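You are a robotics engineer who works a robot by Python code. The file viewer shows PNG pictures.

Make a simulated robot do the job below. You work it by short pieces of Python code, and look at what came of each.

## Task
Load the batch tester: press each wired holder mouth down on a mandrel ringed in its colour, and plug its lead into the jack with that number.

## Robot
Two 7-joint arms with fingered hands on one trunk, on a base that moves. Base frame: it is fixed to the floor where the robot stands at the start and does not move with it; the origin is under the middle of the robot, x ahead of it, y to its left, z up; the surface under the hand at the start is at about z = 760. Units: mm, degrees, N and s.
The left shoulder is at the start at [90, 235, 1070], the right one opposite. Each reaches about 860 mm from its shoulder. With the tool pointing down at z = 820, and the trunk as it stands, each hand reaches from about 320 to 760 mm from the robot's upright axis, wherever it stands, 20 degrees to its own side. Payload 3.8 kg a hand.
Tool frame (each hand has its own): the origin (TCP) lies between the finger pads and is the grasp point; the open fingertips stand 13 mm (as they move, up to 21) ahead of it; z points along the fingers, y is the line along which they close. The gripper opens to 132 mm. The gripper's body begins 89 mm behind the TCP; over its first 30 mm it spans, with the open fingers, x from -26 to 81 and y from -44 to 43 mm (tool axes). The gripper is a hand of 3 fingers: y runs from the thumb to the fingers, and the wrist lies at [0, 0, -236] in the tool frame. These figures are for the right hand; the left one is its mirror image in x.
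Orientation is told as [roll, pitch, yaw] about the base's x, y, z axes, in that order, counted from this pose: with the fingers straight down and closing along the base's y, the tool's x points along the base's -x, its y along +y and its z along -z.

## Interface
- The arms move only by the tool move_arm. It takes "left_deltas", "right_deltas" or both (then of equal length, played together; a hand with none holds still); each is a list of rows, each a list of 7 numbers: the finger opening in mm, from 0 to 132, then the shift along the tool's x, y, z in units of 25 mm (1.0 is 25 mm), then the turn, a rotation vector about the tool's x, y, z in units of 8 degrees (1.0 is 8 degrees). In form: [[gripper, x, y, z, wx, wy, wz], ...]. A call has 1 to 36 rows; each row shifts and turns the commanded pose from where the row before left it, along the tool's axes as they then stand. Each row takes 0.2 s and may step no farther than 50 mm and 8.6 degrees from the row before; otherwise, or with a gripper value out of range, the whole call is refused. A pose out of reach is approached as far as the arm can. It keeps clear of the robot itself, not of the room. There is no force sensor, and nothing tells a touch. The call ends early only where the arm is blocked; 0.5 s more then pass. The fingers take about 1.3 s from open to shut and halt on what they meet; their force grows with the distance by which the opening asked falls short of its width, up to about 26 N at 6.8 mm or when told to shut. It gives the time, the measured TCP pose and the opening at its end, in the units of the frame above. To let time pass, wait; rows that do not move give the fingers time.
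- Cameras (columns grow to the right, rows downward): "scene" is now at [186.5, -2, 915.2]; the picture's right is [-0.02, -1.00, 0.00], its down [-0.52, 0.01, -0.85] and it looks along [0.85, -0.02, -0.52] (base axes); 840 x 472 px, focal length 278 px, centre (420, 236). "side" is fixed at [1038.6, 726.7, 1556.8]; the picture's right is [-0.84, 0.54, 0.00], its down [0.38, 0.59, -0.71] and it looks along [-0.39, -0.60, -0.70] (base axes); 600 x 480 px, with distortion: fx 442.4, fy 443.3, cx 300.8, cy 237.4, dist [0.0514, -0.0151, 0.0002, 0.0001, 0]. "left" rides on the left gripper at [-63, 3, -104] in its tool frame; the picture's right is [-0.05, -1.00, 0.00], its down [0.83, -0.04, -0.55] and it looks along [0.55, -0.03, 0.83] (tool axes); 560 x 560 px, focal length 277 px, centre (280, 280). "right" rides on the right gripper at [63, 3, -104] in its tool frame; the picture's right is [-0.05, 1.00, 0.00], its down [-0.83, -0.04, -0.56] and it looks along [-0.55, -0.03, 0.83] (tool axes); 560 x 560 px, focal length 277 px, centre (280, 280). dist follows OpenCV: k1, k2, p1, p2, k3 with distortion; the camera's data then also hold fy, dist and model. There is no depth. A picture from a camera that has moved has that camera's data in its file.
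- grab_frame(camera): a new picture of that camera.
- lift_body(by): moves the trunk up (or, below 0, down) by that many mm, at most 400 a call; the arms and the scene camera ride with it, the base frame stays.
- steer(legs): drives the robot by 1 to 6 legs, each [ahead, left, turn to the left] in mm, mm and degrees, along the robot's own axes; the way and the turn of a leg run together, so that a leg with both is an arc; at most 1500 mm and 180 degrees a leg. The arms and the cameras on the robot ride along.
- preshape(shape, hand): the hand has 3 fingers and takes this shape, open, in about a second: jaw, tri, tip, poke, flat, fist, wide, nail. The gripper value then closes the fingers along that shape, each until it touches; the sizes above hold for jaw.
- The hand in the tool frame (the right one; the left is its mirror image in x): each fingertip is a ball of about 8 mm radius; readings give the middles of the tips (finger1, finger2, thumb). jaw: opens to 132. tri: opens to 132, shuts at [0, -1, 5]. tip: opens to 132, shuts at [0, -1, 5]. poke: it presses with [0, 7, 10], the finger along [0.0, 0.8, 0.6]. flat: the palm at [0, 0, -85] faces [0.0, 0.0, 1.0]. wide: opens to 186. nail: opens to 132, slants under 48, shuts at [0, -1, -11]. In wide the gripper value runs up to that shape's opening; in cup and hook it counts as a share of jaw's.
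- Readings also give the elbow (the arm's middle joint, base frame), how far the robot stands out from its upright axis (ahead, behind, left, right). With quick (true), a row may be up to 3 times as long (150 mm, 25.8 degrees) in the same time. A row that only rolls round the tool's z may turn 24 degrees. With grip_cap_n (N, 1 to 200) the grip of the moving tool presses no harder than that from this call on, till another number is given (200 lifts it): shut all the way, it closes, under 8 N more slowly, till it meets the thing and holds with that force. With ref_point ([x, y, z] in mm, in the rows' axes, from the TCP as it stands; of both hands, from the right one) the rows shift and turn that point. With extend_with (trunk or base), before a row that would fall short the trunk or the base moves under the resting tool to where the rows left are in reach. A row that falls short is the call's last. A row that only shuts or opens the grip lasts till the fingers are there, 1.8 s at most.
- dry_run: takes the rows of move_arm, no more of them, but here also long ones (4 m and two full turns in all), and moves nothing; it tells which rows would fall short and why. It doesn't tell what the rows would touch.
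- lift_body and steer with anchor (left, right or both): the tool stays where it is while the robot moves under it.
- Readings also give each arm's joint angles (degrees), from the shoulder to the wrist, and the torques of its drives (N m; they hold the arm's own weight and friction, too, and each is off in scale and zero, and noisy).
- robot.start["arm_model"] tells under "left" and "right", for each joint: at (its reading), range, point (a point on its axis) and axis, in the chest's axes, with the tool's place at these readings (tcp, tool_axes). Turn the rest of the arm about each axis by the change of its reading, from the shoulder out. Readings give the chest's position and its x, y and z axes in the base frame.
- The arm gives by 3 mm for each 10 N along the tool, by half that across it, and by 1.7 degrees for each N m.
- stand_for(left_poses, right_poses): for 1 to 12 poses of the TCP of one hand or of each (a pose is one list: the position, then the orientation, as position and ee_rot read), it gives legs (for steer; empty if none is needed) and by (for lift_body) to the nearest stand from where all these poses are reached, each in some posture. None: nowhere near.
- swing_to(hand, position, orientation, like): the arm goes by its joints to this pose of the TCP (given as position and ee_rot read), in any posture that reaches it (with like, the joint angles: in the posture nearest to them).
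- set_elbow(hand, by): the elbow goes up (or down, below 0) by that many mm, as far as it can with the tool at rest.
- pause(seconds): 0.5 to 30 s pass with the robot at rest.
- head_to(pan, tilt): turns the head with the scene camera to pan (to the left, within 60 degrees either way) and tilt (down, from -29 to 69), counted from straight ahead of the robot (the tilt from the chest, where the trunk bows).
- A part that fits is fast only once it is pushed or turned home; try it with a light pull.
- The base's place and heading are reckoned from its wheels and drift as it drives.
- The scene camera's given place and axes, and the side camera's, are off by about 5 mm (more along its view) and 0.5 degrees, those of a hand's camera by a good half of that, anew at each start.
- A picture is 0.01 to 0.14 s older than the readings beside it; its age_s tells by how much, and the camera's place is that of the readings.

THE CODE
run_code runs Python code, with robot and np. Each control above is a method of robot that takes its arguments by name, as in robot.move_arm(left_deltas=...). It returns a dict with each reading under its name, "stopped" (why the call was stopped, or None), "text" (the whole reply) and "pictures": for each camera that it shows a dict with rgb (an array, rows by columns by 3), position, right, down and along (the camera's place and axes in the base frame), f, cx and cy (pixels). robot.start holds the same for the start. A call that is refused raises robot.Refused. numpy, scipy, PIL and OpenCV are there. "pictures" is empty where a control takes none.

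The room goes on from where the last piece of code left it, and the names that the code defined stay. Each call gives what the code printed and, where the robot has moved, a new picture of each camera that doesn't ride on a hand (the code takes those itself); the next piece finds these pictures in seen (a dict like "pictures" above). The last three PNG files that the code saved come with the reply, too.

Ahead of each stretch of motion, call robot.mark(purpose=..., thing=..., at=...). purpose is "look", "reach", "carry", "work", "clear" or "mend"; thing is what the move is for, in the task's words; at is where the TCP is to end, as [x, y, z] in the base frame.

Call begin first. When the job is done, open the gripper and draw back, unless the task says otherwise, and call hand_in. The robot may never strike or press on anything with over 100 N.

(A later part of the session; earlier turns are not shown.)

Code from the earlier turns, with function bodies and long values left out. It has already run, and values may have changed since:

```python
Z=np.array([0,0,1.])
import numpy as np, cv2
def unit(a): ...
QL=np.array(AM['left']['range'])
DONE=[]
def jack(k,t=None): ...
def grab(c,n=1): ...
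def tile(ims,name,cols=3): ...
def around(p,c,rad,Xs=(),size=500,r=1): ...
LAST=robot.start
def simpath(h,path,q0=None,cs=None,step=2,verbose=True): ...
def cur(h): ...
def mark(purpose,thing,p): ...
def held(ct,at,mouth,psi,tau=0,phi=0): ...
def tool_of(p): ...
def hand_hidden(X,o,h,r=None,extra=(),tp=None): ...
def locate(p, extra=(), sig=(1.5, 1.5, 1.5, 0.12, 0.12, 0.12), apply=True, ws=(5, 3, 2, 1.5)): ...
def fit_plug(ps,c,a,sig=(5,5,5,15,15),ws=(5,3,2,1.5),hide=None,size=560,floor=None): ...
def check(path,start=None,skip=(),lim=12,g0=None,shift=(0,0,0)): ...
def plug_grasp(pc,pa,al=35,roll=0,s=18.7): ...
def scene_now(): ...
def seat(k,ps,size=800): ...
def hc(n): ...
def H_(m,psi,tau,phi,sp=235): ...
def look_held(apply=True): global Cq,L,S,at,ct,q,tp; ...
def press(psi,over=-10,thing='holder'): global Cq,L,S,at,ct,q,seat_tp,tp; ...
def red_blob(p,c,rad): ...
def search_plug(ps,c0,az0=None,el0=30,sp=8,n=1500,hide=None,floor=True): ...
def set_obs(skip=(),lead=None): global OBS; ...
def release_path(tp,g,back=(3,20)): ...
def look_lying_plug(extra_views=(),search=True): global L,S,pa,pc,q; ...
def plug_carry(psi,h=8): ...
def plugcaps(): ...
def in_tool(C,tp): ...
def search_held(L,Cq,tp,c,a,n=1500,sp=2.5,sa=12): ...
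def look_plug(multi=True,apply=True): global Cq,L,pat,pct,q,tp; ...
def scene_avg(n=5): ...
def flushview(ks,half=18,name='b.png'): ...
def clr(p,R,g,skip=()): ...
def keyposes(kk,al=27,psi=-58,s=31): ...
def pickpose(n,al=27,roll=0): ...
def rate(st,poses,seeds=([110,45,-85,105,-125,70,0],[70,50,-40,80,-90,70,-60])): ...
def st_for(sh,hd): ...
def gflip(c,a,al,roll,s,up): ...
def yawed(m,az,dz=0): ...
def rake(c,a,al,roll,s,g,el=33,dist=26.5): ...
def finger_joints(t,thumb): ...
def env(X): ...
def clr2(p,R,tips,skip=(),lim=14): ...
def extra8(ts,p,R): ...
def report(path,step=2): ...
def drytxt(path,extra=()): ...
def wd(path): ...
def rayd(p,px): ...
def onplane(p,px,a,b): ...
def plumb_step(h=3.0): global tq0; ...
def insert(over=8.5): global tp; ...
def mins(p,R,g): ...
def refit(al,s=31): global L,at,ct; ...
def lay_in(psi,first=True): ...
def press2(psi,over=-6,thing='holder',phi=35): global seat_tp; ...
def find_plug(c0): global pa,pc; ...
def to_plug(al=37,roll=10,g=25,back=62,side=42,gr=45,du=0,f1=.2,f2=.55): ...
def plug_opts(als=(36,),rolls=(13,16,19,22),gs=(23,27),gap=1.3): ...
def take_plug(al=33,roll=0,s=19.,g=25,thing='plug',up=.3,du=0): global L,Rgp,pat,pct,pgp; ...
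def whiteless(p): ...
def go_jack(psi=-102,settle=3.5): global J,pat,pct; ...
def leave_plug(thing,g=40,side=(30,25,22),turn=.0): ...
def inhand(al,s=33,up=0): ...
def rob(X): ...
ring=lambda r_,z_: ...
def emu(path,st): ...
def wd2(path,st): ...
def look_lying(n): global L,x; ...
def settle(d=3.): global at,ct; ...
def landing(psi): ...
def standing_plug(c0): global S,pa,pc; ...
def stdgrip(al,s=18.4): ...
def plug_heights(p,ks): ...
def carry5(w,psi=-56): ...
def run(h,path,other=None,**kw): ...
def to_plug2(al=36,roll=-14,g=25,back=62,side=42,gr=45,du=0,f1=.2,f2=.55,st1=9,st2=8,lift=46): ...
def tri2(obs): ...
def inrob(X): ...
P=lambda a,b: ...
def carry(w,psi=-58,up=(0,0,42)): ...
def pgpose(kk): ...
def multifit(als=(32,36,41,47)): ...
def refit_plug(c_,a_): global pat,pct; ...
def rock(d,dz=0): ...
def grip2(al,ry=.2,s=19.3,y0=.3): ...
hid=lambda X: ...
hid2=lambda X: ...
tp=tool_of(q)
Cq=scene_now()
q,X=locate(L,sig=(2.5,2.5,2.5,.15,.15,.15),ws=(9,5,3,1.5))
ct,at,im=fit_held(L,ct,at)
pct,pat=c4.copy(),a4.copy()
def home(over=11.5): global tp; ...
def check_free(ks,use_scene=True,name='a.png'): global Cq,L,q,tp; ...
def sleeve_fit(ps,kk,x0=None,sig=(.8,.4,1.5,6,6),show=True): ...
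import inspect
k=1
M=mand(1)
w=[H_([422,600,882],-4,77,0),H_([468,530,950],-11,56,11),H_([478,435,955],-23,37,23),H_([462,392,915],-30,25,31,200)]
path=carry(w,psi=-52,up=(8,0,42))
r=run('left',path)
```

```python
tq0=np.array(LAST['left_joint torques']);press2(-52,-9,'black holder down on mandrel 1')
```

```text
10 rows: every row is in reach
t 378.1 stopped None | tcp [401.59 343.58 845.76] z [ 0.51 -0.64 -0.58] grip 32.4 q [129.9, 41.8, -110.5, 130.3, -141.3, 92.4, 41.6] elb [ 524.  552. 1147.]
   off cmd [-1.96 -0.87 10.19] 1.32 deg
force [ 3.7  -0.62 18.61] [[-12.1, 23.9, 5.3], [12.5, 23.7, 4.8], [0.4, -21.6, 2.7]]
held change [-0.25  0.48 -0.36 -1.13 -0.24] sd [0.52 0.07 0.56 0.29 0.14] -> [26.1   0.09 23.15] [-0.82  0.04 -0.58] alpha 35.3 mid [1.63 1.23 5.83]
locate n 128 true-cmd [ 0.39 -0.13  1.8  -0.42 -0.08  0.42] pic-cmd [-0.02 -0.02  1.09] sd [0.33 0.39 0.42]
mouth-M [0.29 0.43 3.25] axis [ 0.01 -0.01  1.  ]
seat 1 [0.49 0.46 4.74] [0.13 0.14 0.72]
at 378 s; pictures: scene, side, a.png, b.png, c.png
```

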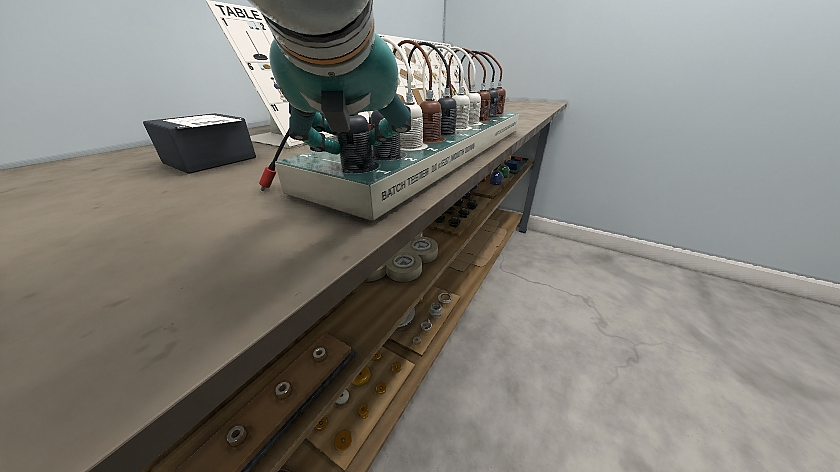

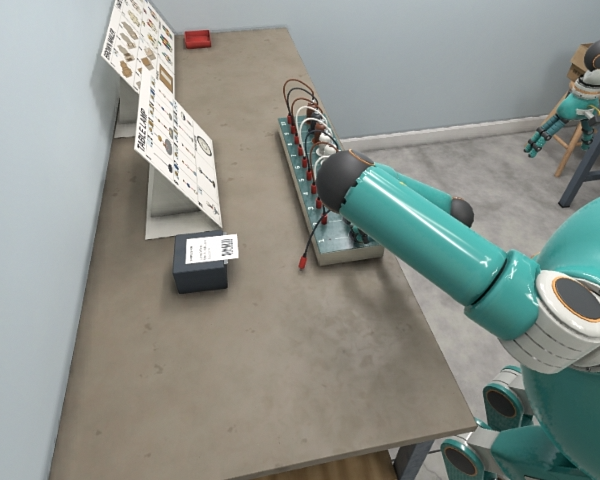

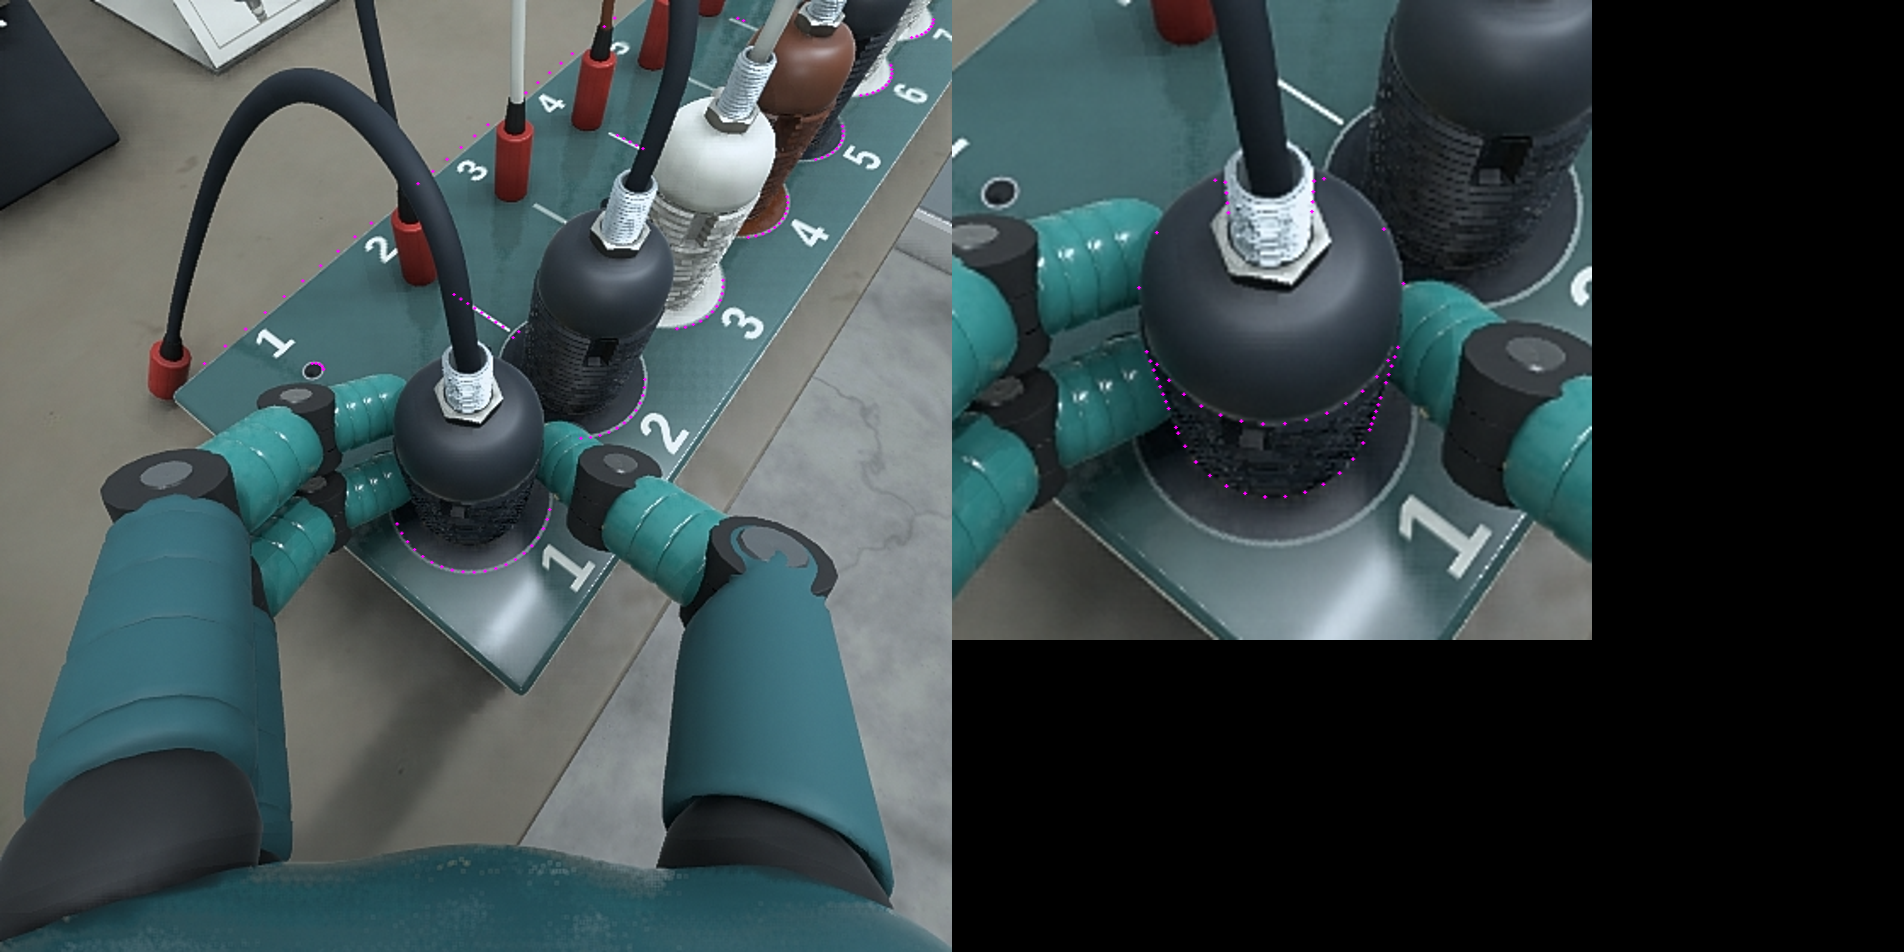

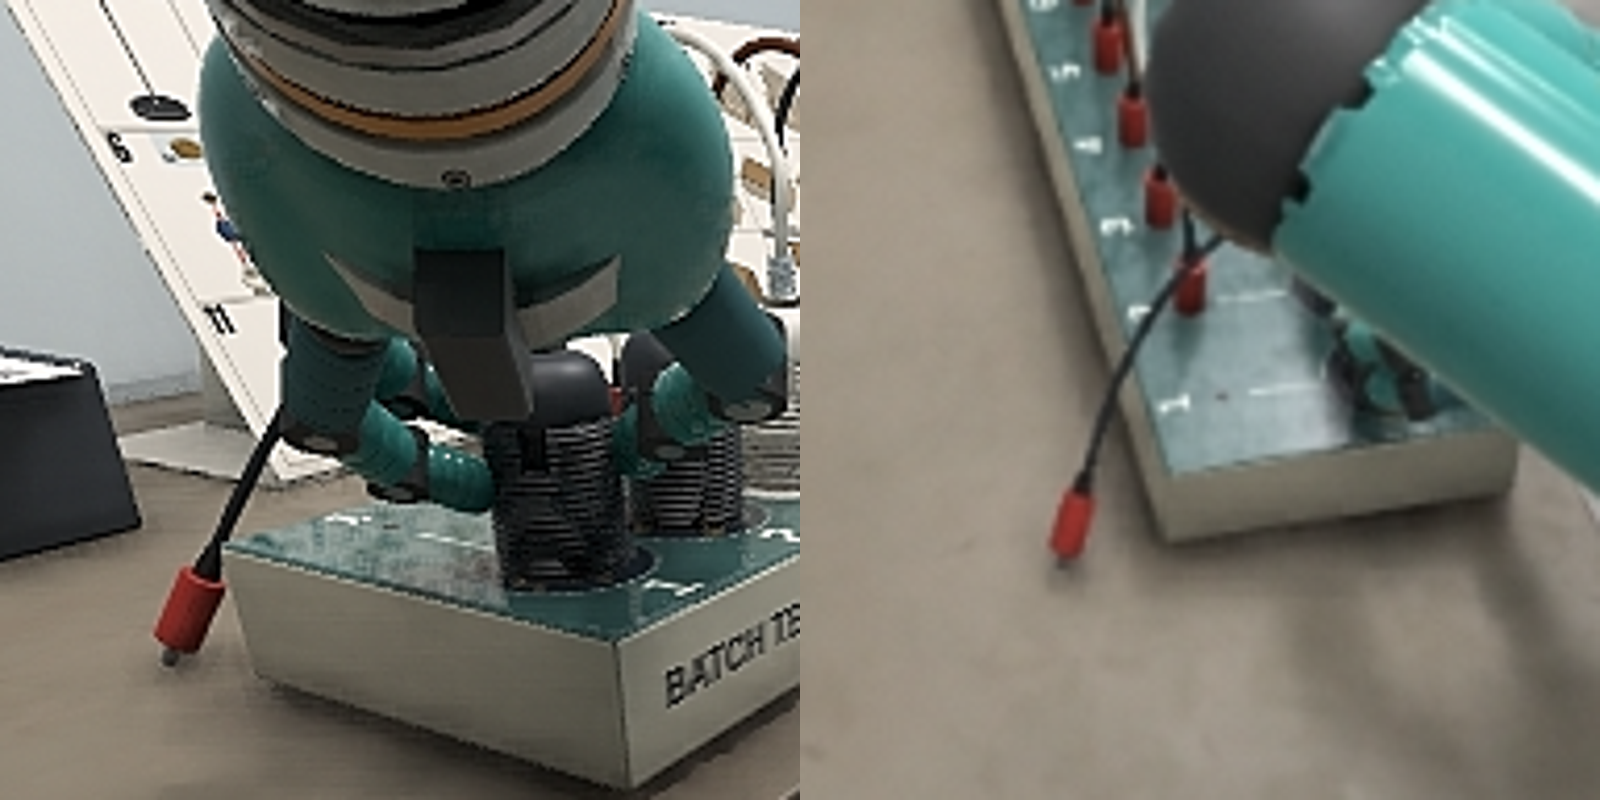

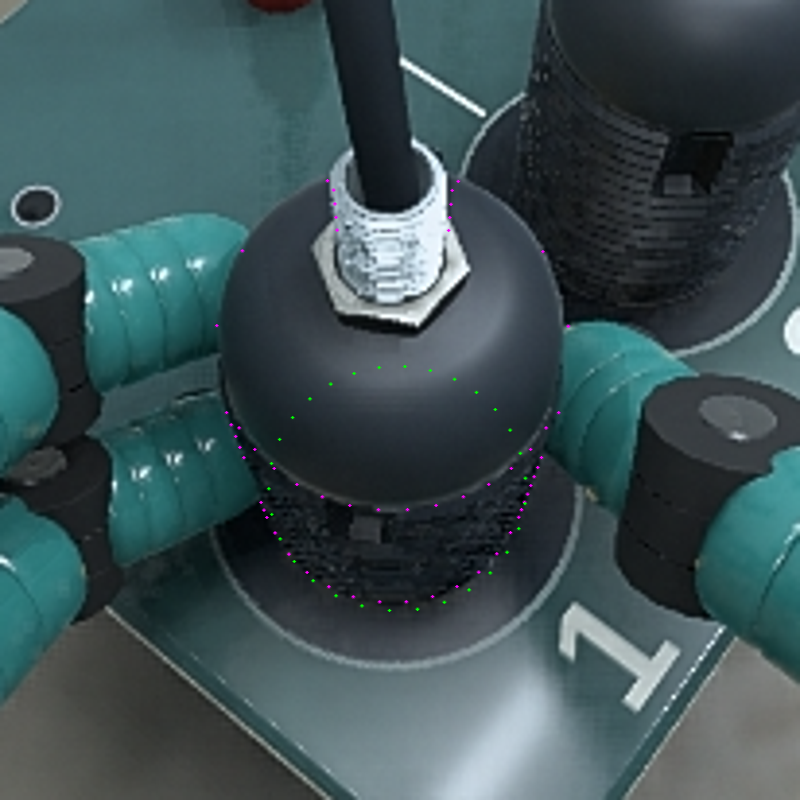

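```python
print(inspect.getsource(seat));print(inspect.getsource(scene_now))
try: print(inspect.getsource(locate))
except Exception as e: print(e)
q_seat=q
Cq=scene_now()
tile([around(Cq,M+[0,-10,25],55,[],1000)],'a.png')
```

```text
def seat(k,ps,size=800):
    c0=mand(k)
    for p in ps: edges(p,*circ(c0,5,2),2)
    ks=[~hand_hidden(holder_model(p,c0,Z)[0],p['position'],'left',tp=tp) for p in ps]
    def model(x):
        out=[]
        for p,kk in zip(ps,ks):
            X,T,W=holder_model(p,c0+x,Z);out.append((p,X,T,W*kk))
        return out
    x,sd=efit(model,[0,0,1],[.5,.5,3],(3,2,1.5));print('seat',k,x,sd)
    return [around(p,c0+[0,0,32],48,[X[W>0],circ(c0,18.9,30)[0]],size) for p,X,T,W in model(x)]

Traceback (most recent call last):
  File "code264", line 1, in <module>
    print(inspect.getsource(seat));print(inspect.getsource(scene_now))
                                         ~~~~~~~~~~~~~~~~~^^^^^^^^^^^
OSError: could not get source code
at 378 s; pictures: none, as the robot has not moved
```

```python
q_seat=q
Cq=scene_now()
sv=tp
ims=seat(1,[Cq],900)+seat(2,[Cq],900)
tile([around(Cq,M+[0,-10,25],55,[],1000)],'a.png');tile(ims,'b.png')
```

```text
seat 1 [-0.01 -0.07  1.48] [0.39 0.39 0.38]
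seat 2 [0.35 0.28 1.55] [0.37 0.43 0.45]
at 378 s; pictures: a.png, b.png
```

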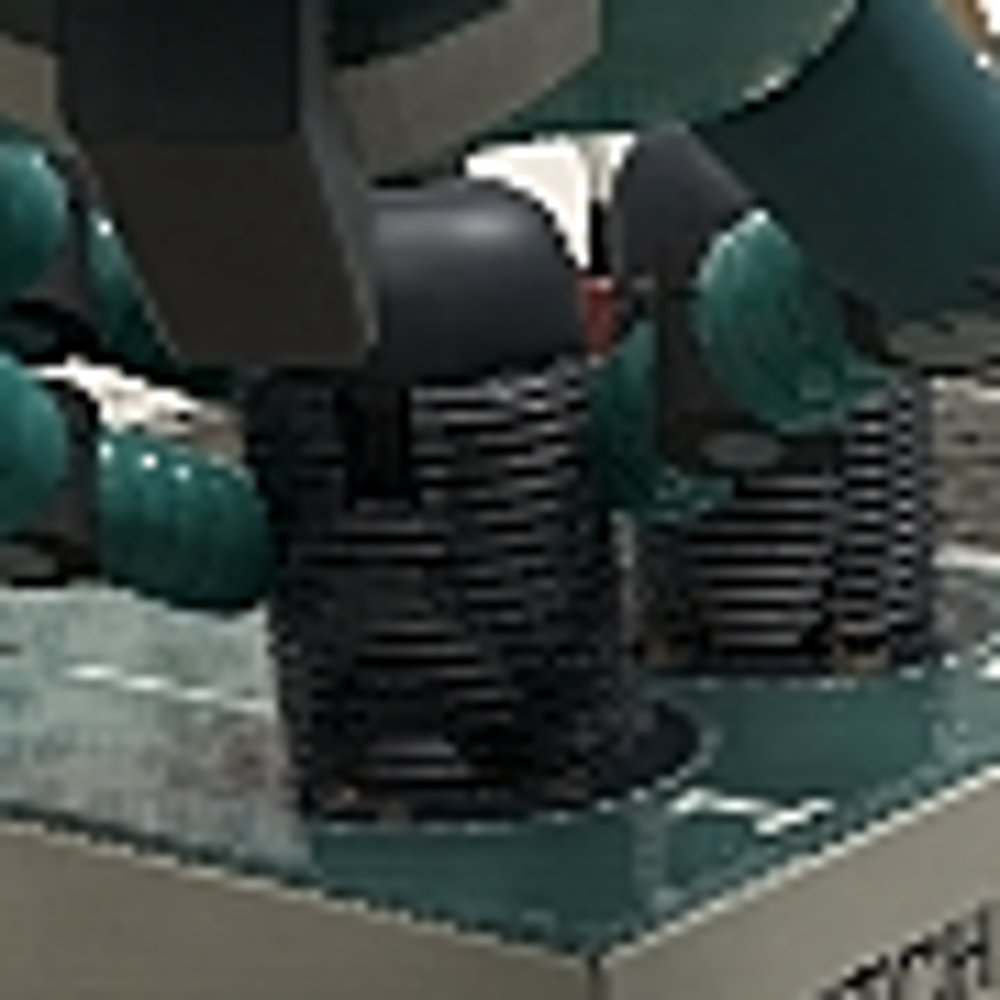

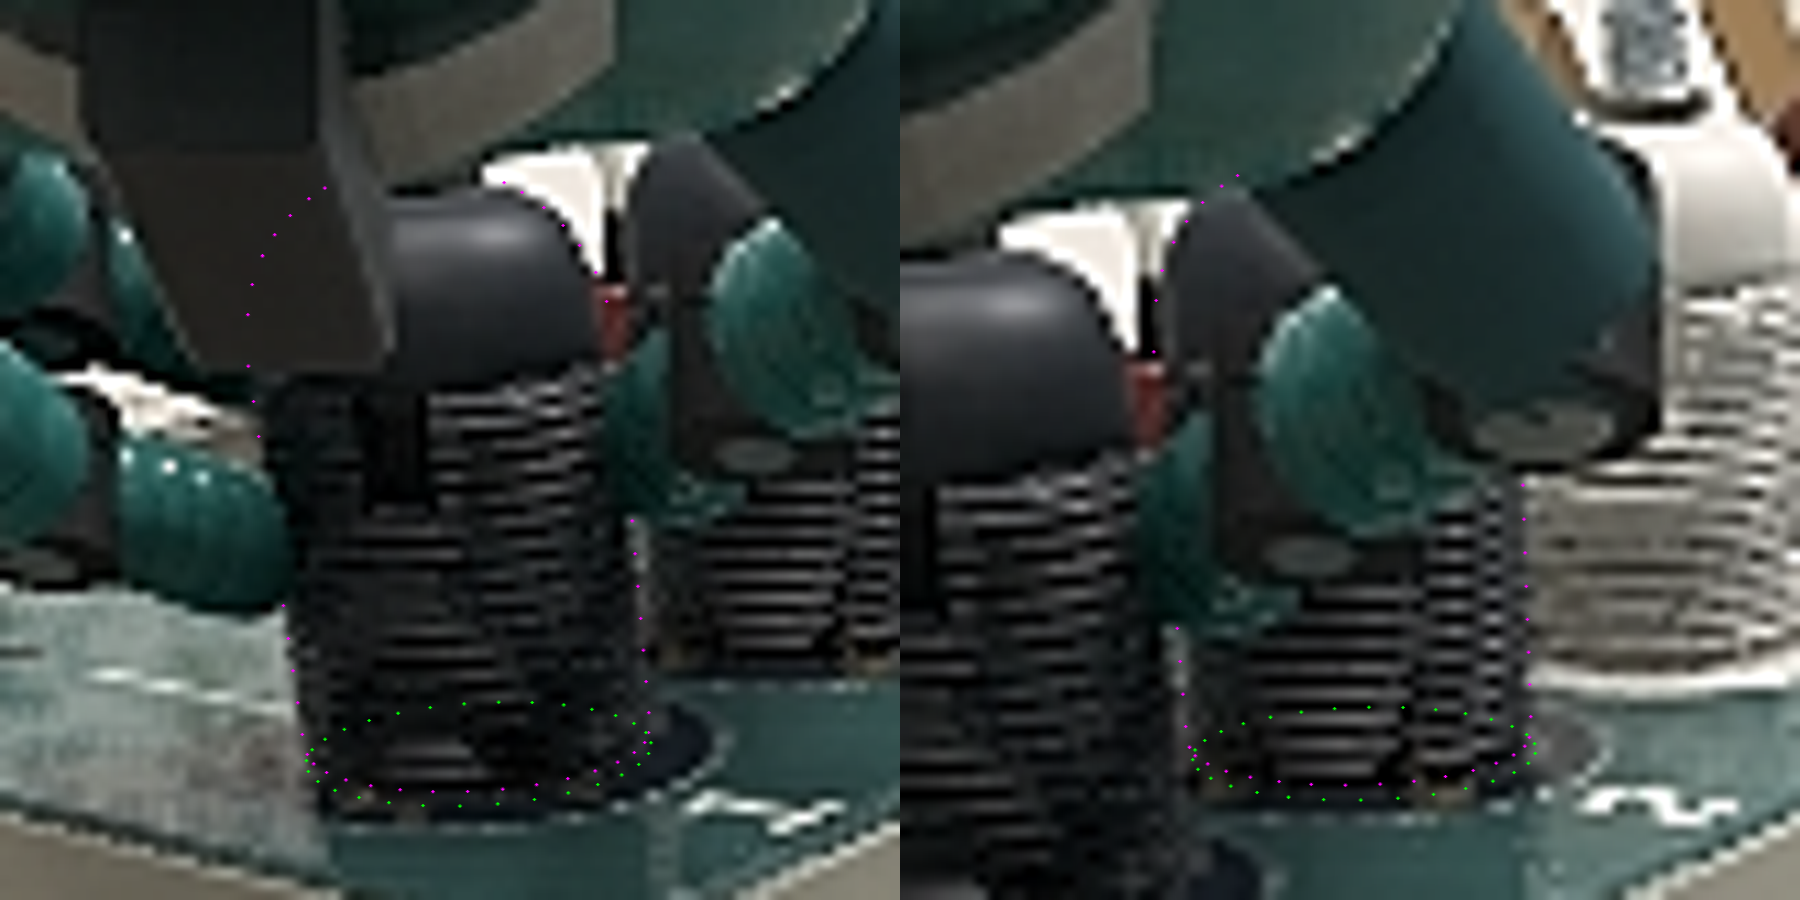

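```python
S=grab('side',4)
pc,pa=search_plug([q,S,Cq],np.array([545,v_k+50 if False else 392,782.]),-150,60,12,2000,floor=False)
pc,pa,ims=fit_plug([q,S,Cq],pc,pa,ws=(2,1.5));print(pc,pa,np.degrees(np.arctan2(pa[1],pa[0])),np.degrees(np.arcsin(pa[2])))
tile([cv2.resize(i,(600,600)) for i in ims],'a.png')
```

```text
[(np.float64(68.3), [553.0, 374.0, 778.0, -126.0, 56.0]), (np.float64(68.3), [553.0, 374.0, 778.0, -126.0, 56.0]), (np.float64(67.9), [553.0, 374.0, 778.0, -125.0, 56.0])]
plug mid [552.96 373.85 778.28] axis [-0.34 -0.43  0.84] az -128 el 57 tip [560.21 383.12 760.4 ] sd [0.3  0.15 0.28 0.95 0.95]
[557.36 379.48 767.42] [-0.34 -0.43  0.84] -128.03278244811634 56.63502830574031
at 378 s; pictures: a.png
```

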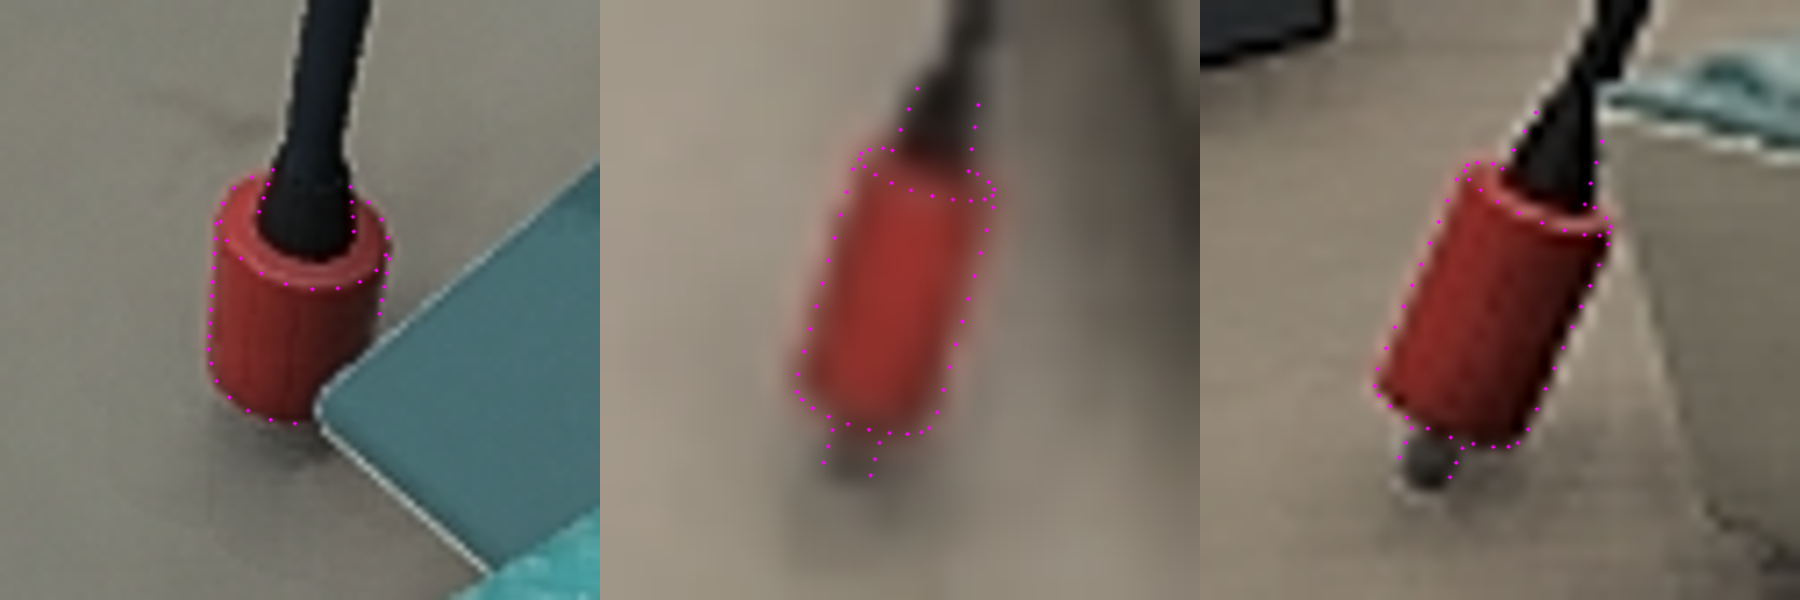

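```python
tp=seat_tp
DONE.append(1) if 1 not in DONE else None
set_obs(lead=(k,pc+34*pa)); plug_opts((33,),(-14,-10,-7,-3,0,4,8),(23,))
for roll in (-7,0):
    p_,R_=plug_grasp(pc,pa,33,roll,19.4);print(roll,R_[:,2],wd([(p_,R_,0)]),wd([(p_-62*R_[:,2],R_,0)]))
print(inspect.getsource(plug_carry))
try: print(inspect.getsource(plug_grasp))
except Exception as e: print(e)
```

```text
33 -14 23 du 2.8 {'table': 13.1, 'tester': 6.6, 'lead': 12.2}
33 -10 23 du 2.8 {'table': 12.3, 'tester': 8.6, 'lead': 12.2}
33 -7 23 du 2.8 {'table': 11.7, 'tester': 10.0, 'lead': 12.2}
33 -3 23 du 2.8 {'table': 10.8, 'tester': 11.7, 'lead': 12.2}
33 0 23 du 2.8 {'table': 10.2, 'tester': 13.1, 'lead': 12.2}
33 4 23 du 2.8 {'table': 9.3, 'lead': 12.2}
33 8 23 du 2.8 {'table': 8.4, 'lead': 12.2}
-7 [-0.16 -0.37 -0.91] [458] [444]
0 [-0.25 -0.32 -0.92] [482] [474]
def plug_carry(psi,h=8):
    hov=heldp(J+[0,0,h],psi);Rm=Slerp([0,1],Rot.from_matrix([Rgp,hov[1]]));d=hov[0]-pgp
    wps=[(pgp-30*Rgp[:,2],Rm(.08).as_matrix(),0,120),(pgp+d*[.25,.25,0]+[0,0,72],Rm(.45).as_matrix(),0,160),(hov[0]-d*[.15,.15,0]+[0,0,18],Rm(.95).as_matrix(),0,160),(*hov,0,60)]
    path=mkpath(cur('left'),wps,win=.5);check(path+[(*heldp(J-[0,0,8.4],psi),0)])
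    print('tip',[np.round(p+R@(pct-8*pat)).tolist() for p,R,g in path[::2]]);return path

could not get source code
at 378 s; pictures: none, as the robot has not moved
```

```python
path1,whole,pgp,Rgp=to_plug2(33,-3,25,side=45,f1=.15,f2=.52,du=2,st1=8,st2=8)
print(len(whole),wd(whole));print(simpath('left',path1+whole+[(pgp,Rgp,25)]));print(drytxt(path1+whole,[(pgp,Rgp,25)]))
c4,a4=grip2(36,.15,19.2)
for psi in (-99,-92,-85,-75):
    P=held(c4,a4,jack(1),psi);print(psi,wd([(*P,0)]),wd([(P[0]+[0,0,20],P[1],0)]),clr(*P,12))
```

```text
hand clearance {'m1': (3.5, 0, [-12, 31, 5])}
14 [332, 313, 299, 323, 360, 412, 459]
1 [404. 344. 847.] [ 131.   43. -110.  131. -141.   91.   41.] e0.0 ('mand', 'hand', 53) [ 528.  560. 1152.]
3 [403. 345. 850.] [ 131.   44. -110.  132. -140.   90.   40.] e0.0 ('mand', 'hand', 55) [ 528.  561. 1155.]
5 [403. 365. 878.] [ 137.   50. -109.  136. -132.   85.   32.] e0.0 ('mand', 'hand', 85) [ 541.  591. 1190.]
7 [423. 393. 896.] [ 143.   65. -111.  140. -124.   70.    8.] e0.0 ('mand', 'hand', 113) [ 577.  666. 1217.]
9 [458. 400. 901.] [ 145.   78. -114.  135. -112.   54.  -26.] e0.0 ('mand', 'hand', 128) [ 603.  738. 1212.]
11 [504. 412. 890.] [ 141.   88. -115.  127.  -94.   46.  -67.] e0.0 ('mand', 'hand', 148) [ 618.  789. 1189.]
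13 [552. 423. 870.] [ 133.   92. -112.  115.  -72.   46. -109.] e0.0 ('tester', 'hand', 158) [ 625.  805. 1169.]
15 [566. 397. 846.] [ 128.   84. -109.  103.  -64.   48. -124.] e0.0 ('box', 'hand', 122) [ 627.  762. 1158.]
17 [554. 372. 787.] [ 121.   76. -110.   99.  -66.   41. -123.] e0.0 ('tester', 'hand', 71) [ 626.  721. 1135.]
[ 121.42   76.41 -110.27   98.94  -65.96   41.03 -122.95]
every row is in reach
-99 [359] [355] {'tester': (3.3, [12, 14, 5]), 'lead': (-6.7, [12, 36, -18])}
-92 [345] [340] {'tester': (3.3, [12, 14, 5]), 'lead': (-8.8, [12, 36, -18])}
-85 [333] [329] {'tester': (3.3, [12, 14, 5]), 'm1': (11.9, [-11, -55, -35]), 'lead': (-5.1, [12, 36, -18])}
-75 [325] [320] {'tester': (3.3, [12, 14, 5]), 'm1': (0.8, [-11, -59, -40]), 'lead': (-6.9, [-12, 36, -18])}
at 378 s; pictures: scene, side
```

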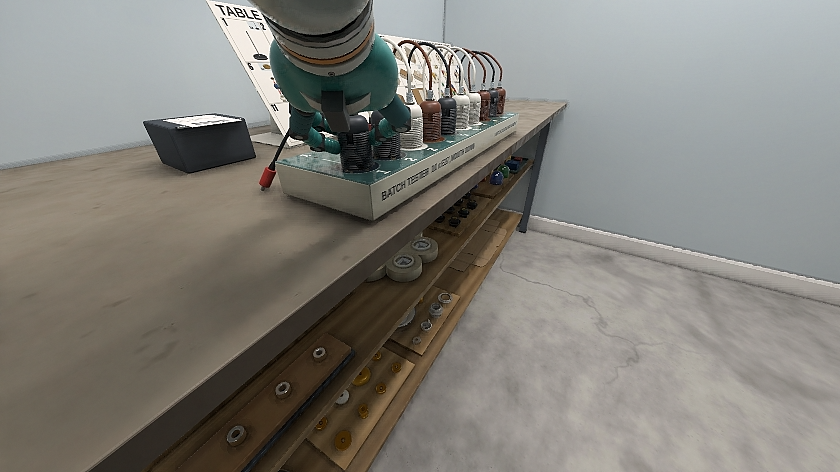

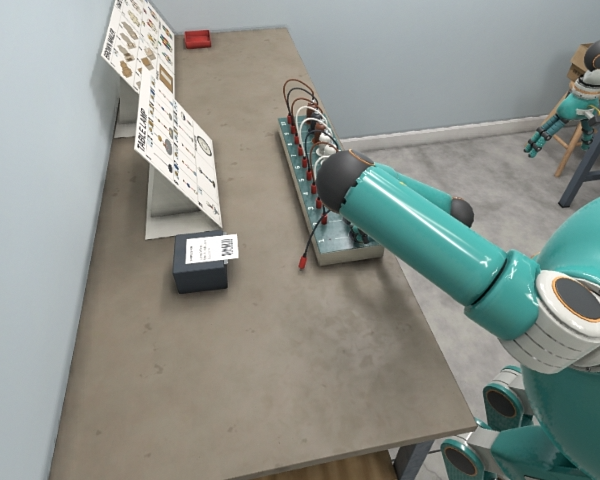

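```python
mark('clear','black holder on mandrel 1',path1[-1][0]);r=run('left',path1)
mark('reach','plug of holder 1',pgp);r=run('left',whole);pc0,pa0=pc.copy(),pa.copy();look_lying_plug([q_seat]);print(pc-pc0)
```

```text
t 379.6 stopped None | tcp [400.96 342.7  846.36] z [ 0.5  -0.63 -0.59] grip 45.6 q [130.4, 42.4, -109.9, 130.7, -140.1, 91.6, 40.8] elb [ 526.  555. 1148.]
   off cmd [-2.58 -1.75 -1.  ] 0.46 deg
t 382.9 stopped None | tcp [563.1  393.49 845.56] z [-0.21 -0.34 -0.92] grip 25.8 q [130.5, 82.3, -113.0, 102.3, -62.5, 47.3, -124.0] elb [ 622.  750. 1163.]
   off cmd [-3.75  0.37  1.57] 0.51 deg
locate n 45 true-cmd [0.27 1.02 4.99 0.03 0.13 0.16] pic-cmd [-2.49 -1.41  3.09] sd [0.48 0.59 0.79]
[(np.float64(51.7), [555.0, 374.0, 777.0, -128.0, 54.0]), (np.float64(51.7), [555.0, 374.0, 777.0, -128.0, 54.0]), (np.float64(51.7), [555.0, 374.0, 777.0, -128.0, 54.0])]
plug mid [555.27 374.03 776.01] axis [-0.35 -0.44  0.83] az -129 el 56 tip [562.81 383.35 758.29] sd [0.15 0.13 0.29 0.59 0.58]
[ 2.48  0.22 -2.17]
at 383 s; pictures: scene, side, a.png
```

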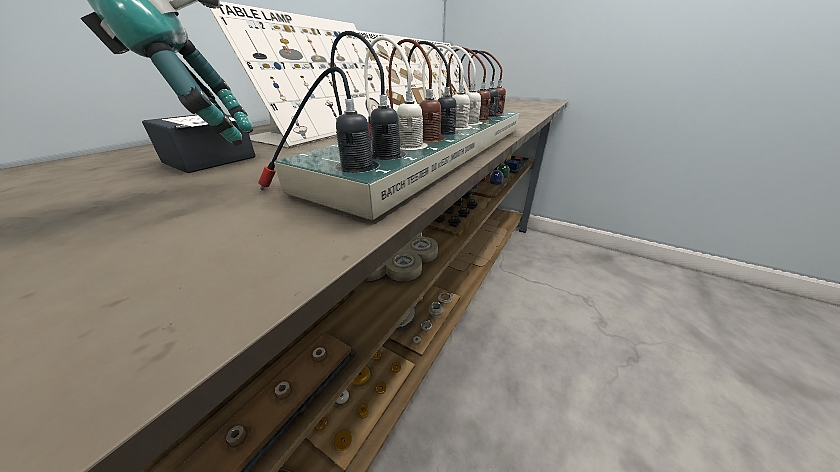

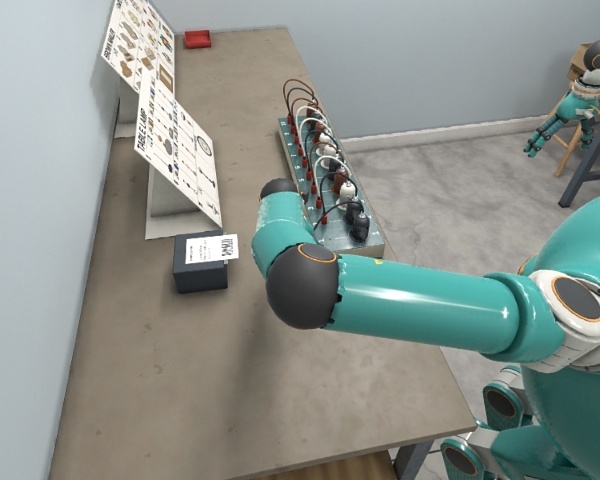

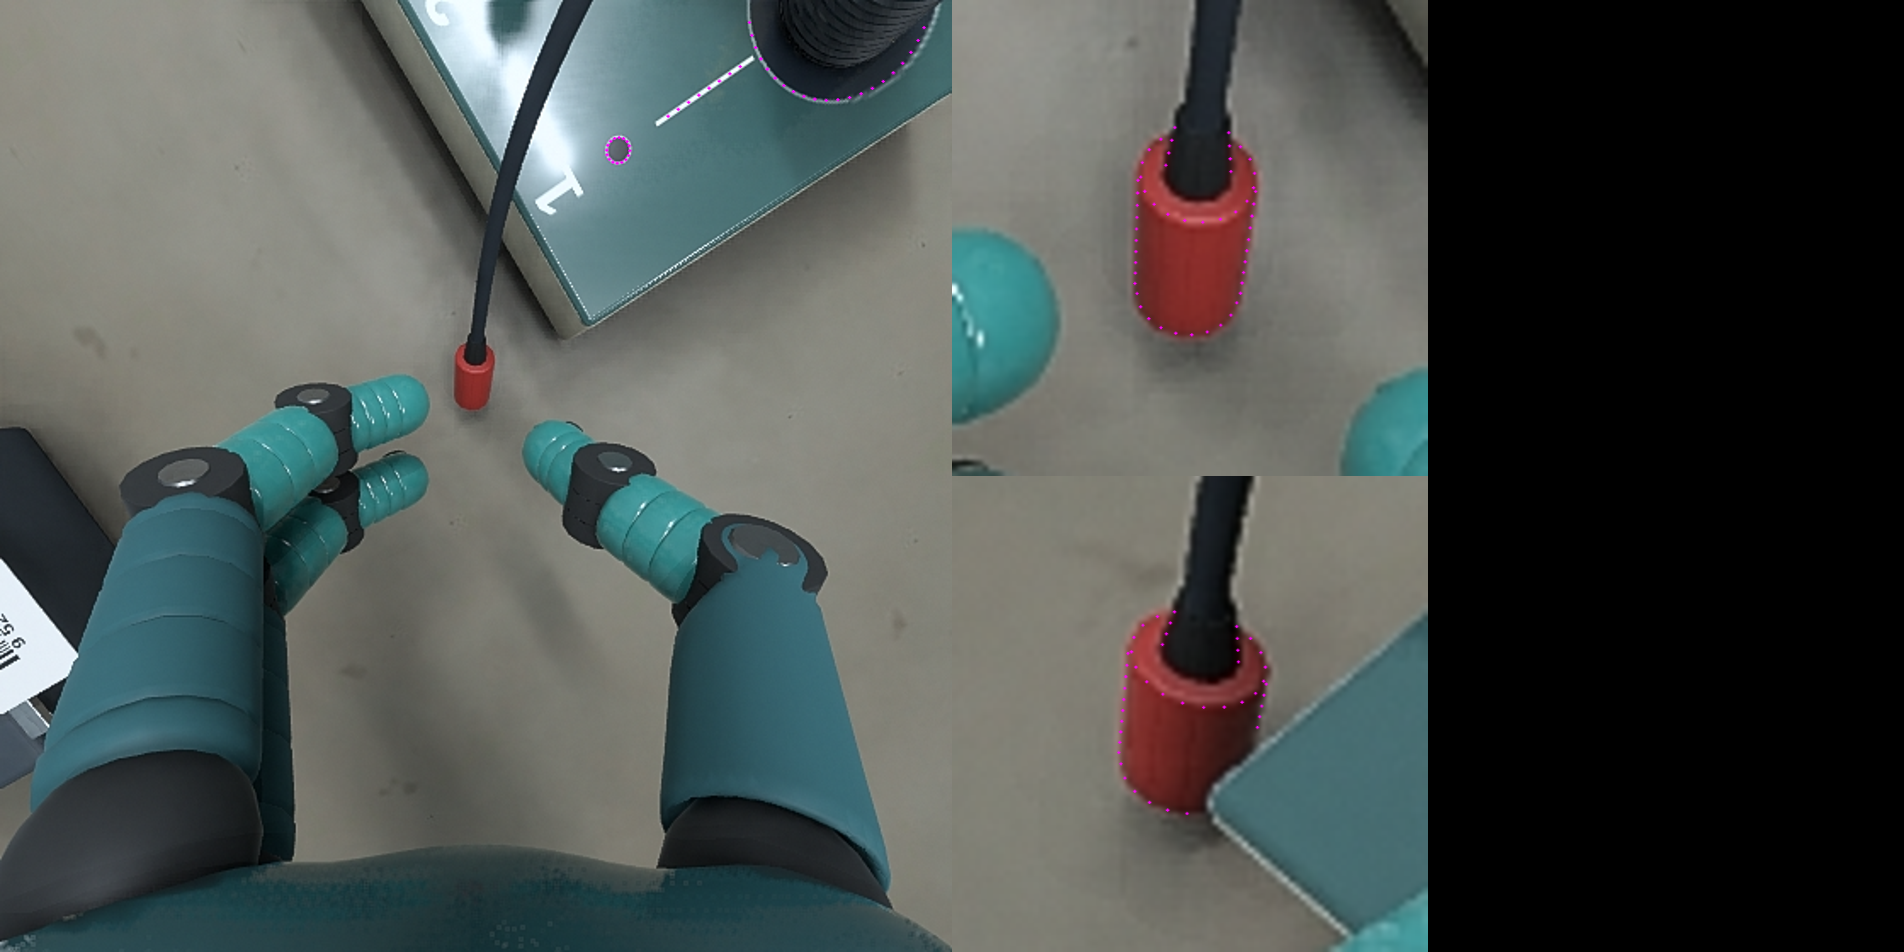

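```python
Cq=scene_now();tpq=tool_of(q);print('cur',cur('left')[0],'tool of q',tpq[0])
hid=lambda X:hand_hidden(X,q['position'],'left',tp=cur('left'))
c1,a1,_=fit_plug([q],pc,pa,sig=(6,6,6,6,6),ws=(2.5,1.5),hide=[hid],floor=False)
c2,a2,_=fit_plug([q,Cq],pc,pa,sig=(6,6,6,6,6),ws=(2.5,1.5),hide=[hid,None],floor=False)
t=np.array(LAST['left_fingertips']);P=cur('left')
def sph(p,c,r=8,n=40):
    d=unit(c-p['position']);e1=unit(np.cross(d,Z));e2=np.cross(d,e1);th=np.linspace(0,2*np.pi,n,endpoint=False)
    return c+r*(np.outer(np.cos(th),e1)+np.outer(np.sin(th),e2))
X=np.concatenate([sph(Cq,P[0]+P[1]@tt) for tt in t])
tile([around(Cq,P[0]+[0,0,-25],62,[X],1100)],'a.png')
```

```text
cur [567.12 394.14 848.98] tool of q [567.12 394.14 848.98]
plug mid [555.42 374.29 780.85] axis [-0.35 -0.43  0.83] az -129 el 57 tip [562.9  383.39 762.98] sd [0.13 0.16 2.1  1.07 1.11]
plug mid [555.31 374.09 775.87] axis [-0.36 -0.44  0.82] az -129 el 55 tip [563.03 383.57 758.31] sd [0.14 0.15 0.36 0.75 0.78]
at 383 s; pictures: a.png
```

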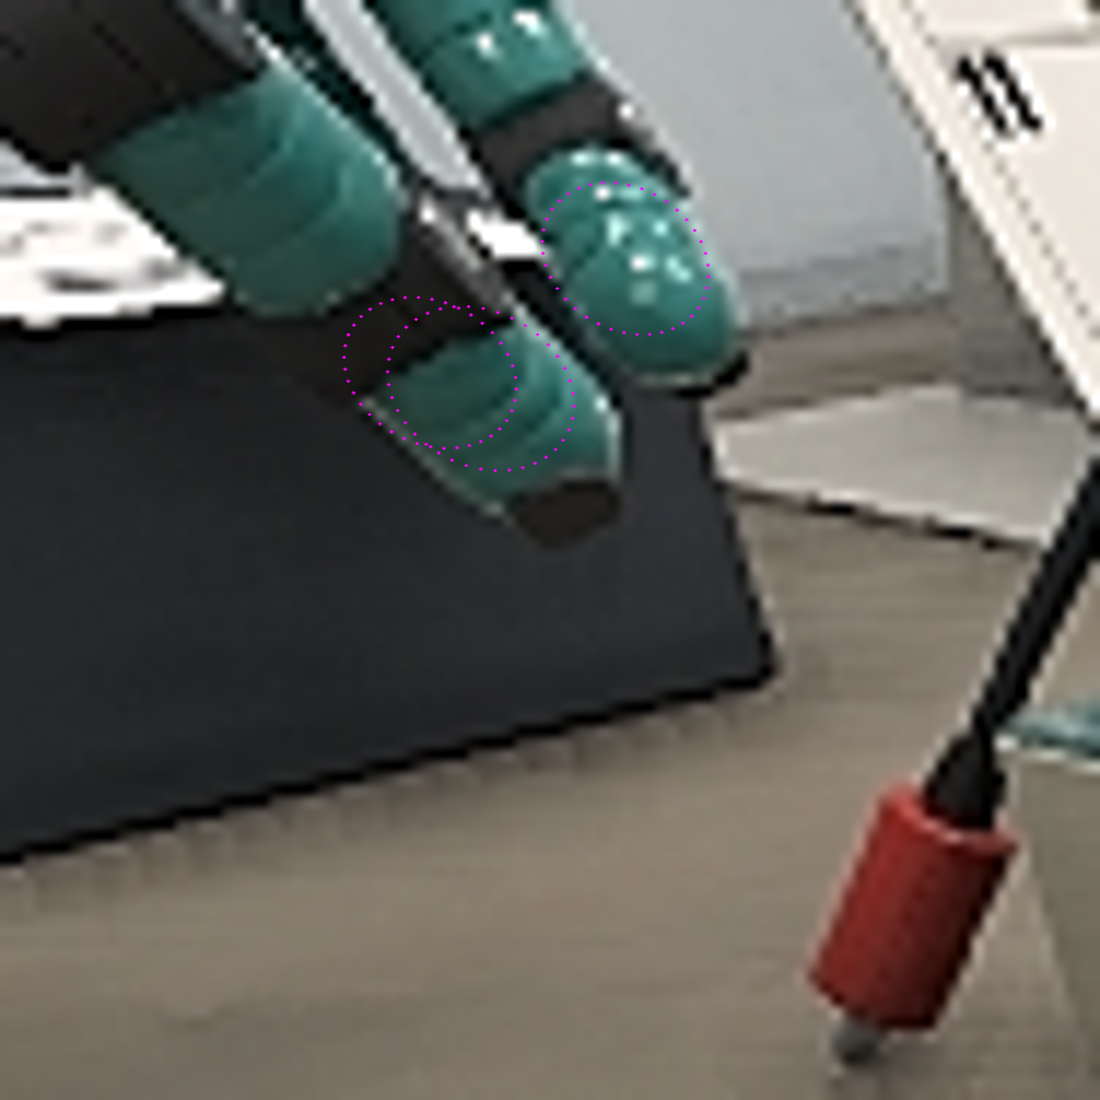

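```python
pc,pa=c1.copy(),a1.copy()
take_plug(33,-3,19.5,22,'plug of holder 1',.2,du=2);print(pct,pat)
```

```text
hand clearance {'lead': (10.6, 4, [-12, 19, 5])}
8 rows: every row is in reach
t 385.9 stopped None | tcp [552.64 371.21 786.56] z [-0.22 -0.33 -0.92] grip 8.8 q [122.3, 74.8, -112.9, 97.9, -64.1, 39.8, -124.9] elb [ 622.  716. 1144.]
   off cmd [-3.14 -0.69 -4.29] 0.52 deg
[[-12.2, 9.4, 4.4], [12.2, 11.7, 4.8], [-0.4, -10.3, 3.4]]
plug in hand [15.07  0.62 17.23] [-0.75  0.04 -0.67] alpha 41.7 s=18.7 at [1.13 1.38 4.78] sd [0.88 0.25 1.06 3.55 1.24]
[15.07  0.62 17.23] [-0.75  0.04 -0.67]
at 386 s; pictures: scene, side, a.png
```

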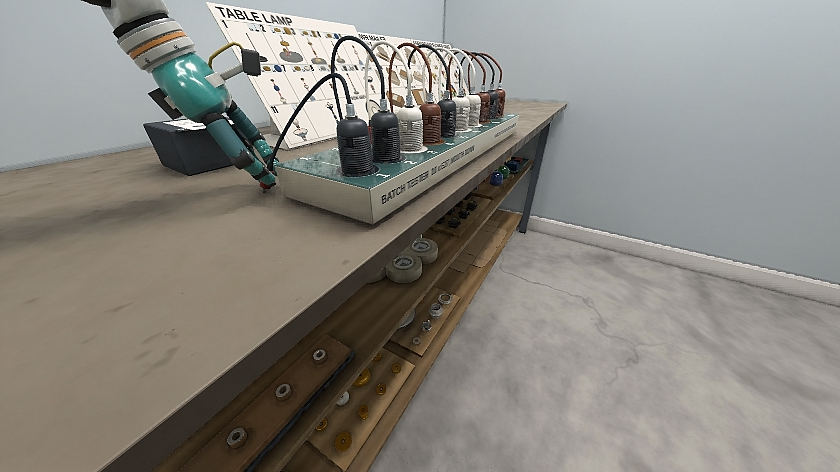

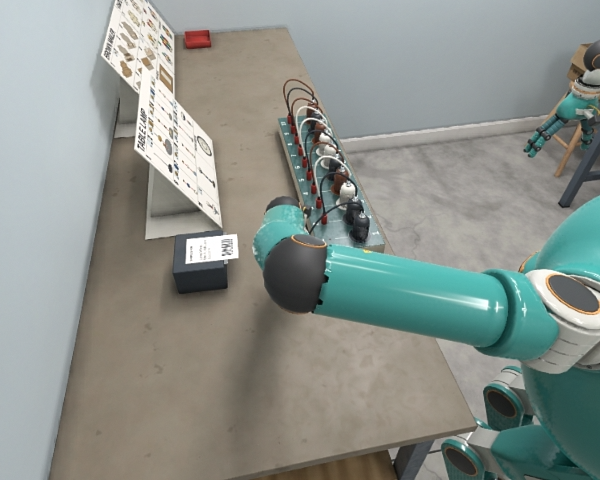

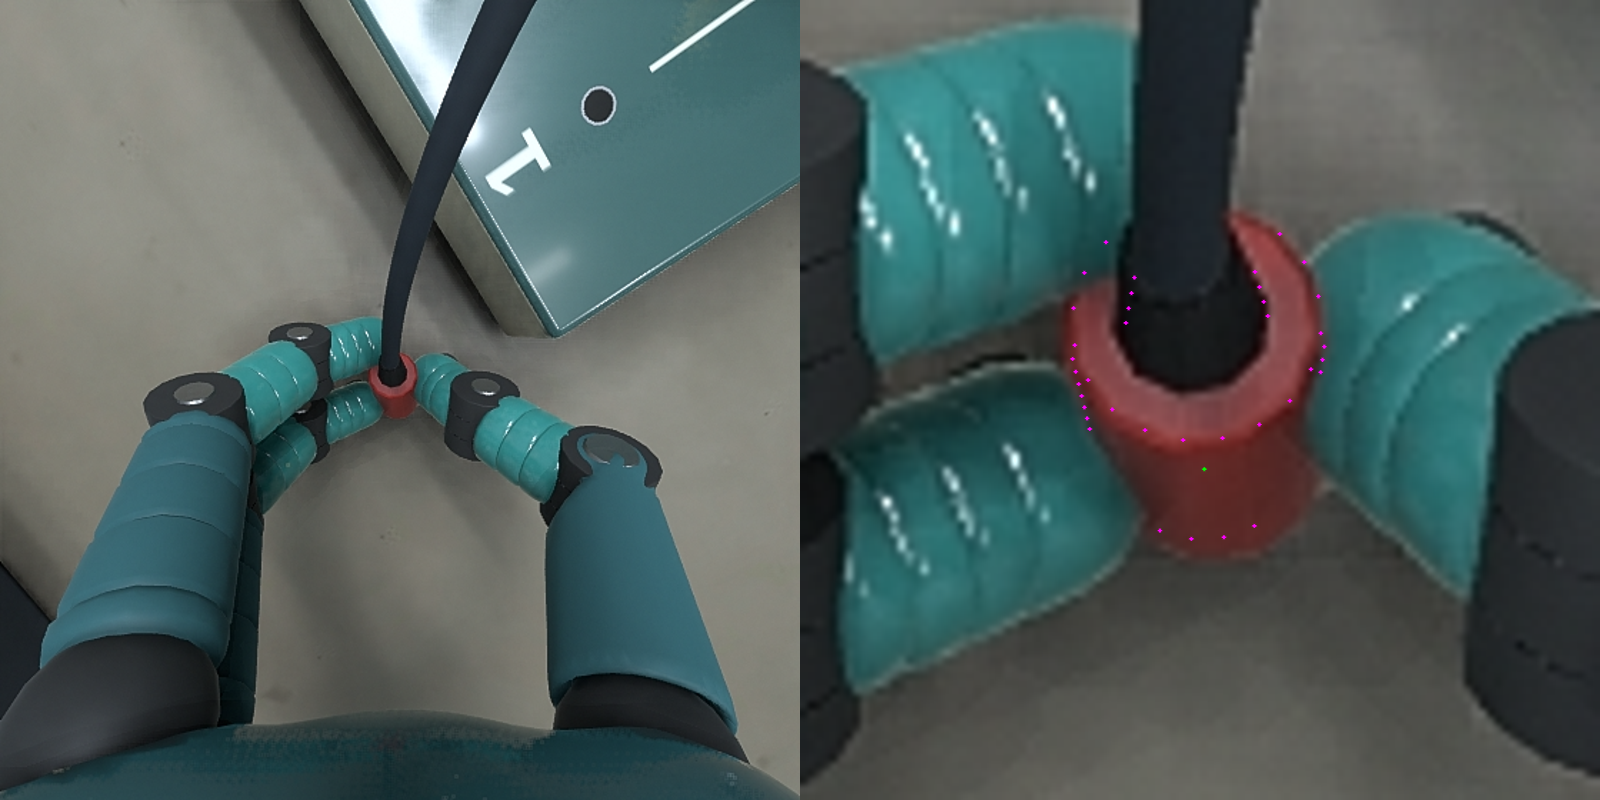

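```python
out=multifit()
Cq=scene_now();tile([around(Cq,pc+[0,0,20],40,[],900)],'c.png')
```

```text
plug in hand [15.4  -1.05 14.01] [-0.79  0.12 -0.6 ] alpha 36.7 s=18.7 at [0.58 1.14 2.82] sd [0.76 0.19 1.07 1.98 0.83]
plug in hand [14.79 -0.36 14.84] [-0.77  0.09 -0.63] alpha 39.4 s=18.7 at [0.43 1.27 2.97] sd [0.72 0.13 1.03 0.91 0.68]
plug in hand [14.66 -0.41 14.72] [-0.76  0.09 -0.64] alpha 39.6 s=18.7 at [0.36 1.28 2.8 ] sd [0.71 0.16 1.03 0.94 0.81]
plug in hand [14.88 -1.12 15.84] [-0.72  0.11 -0.69] alpha 43.3 s=18.7 at [1.44 1.03 3.01] sd [0.78 0.2  1.08 1.25 1.  ]
at 386 s; pictures: b.png, c.png
```

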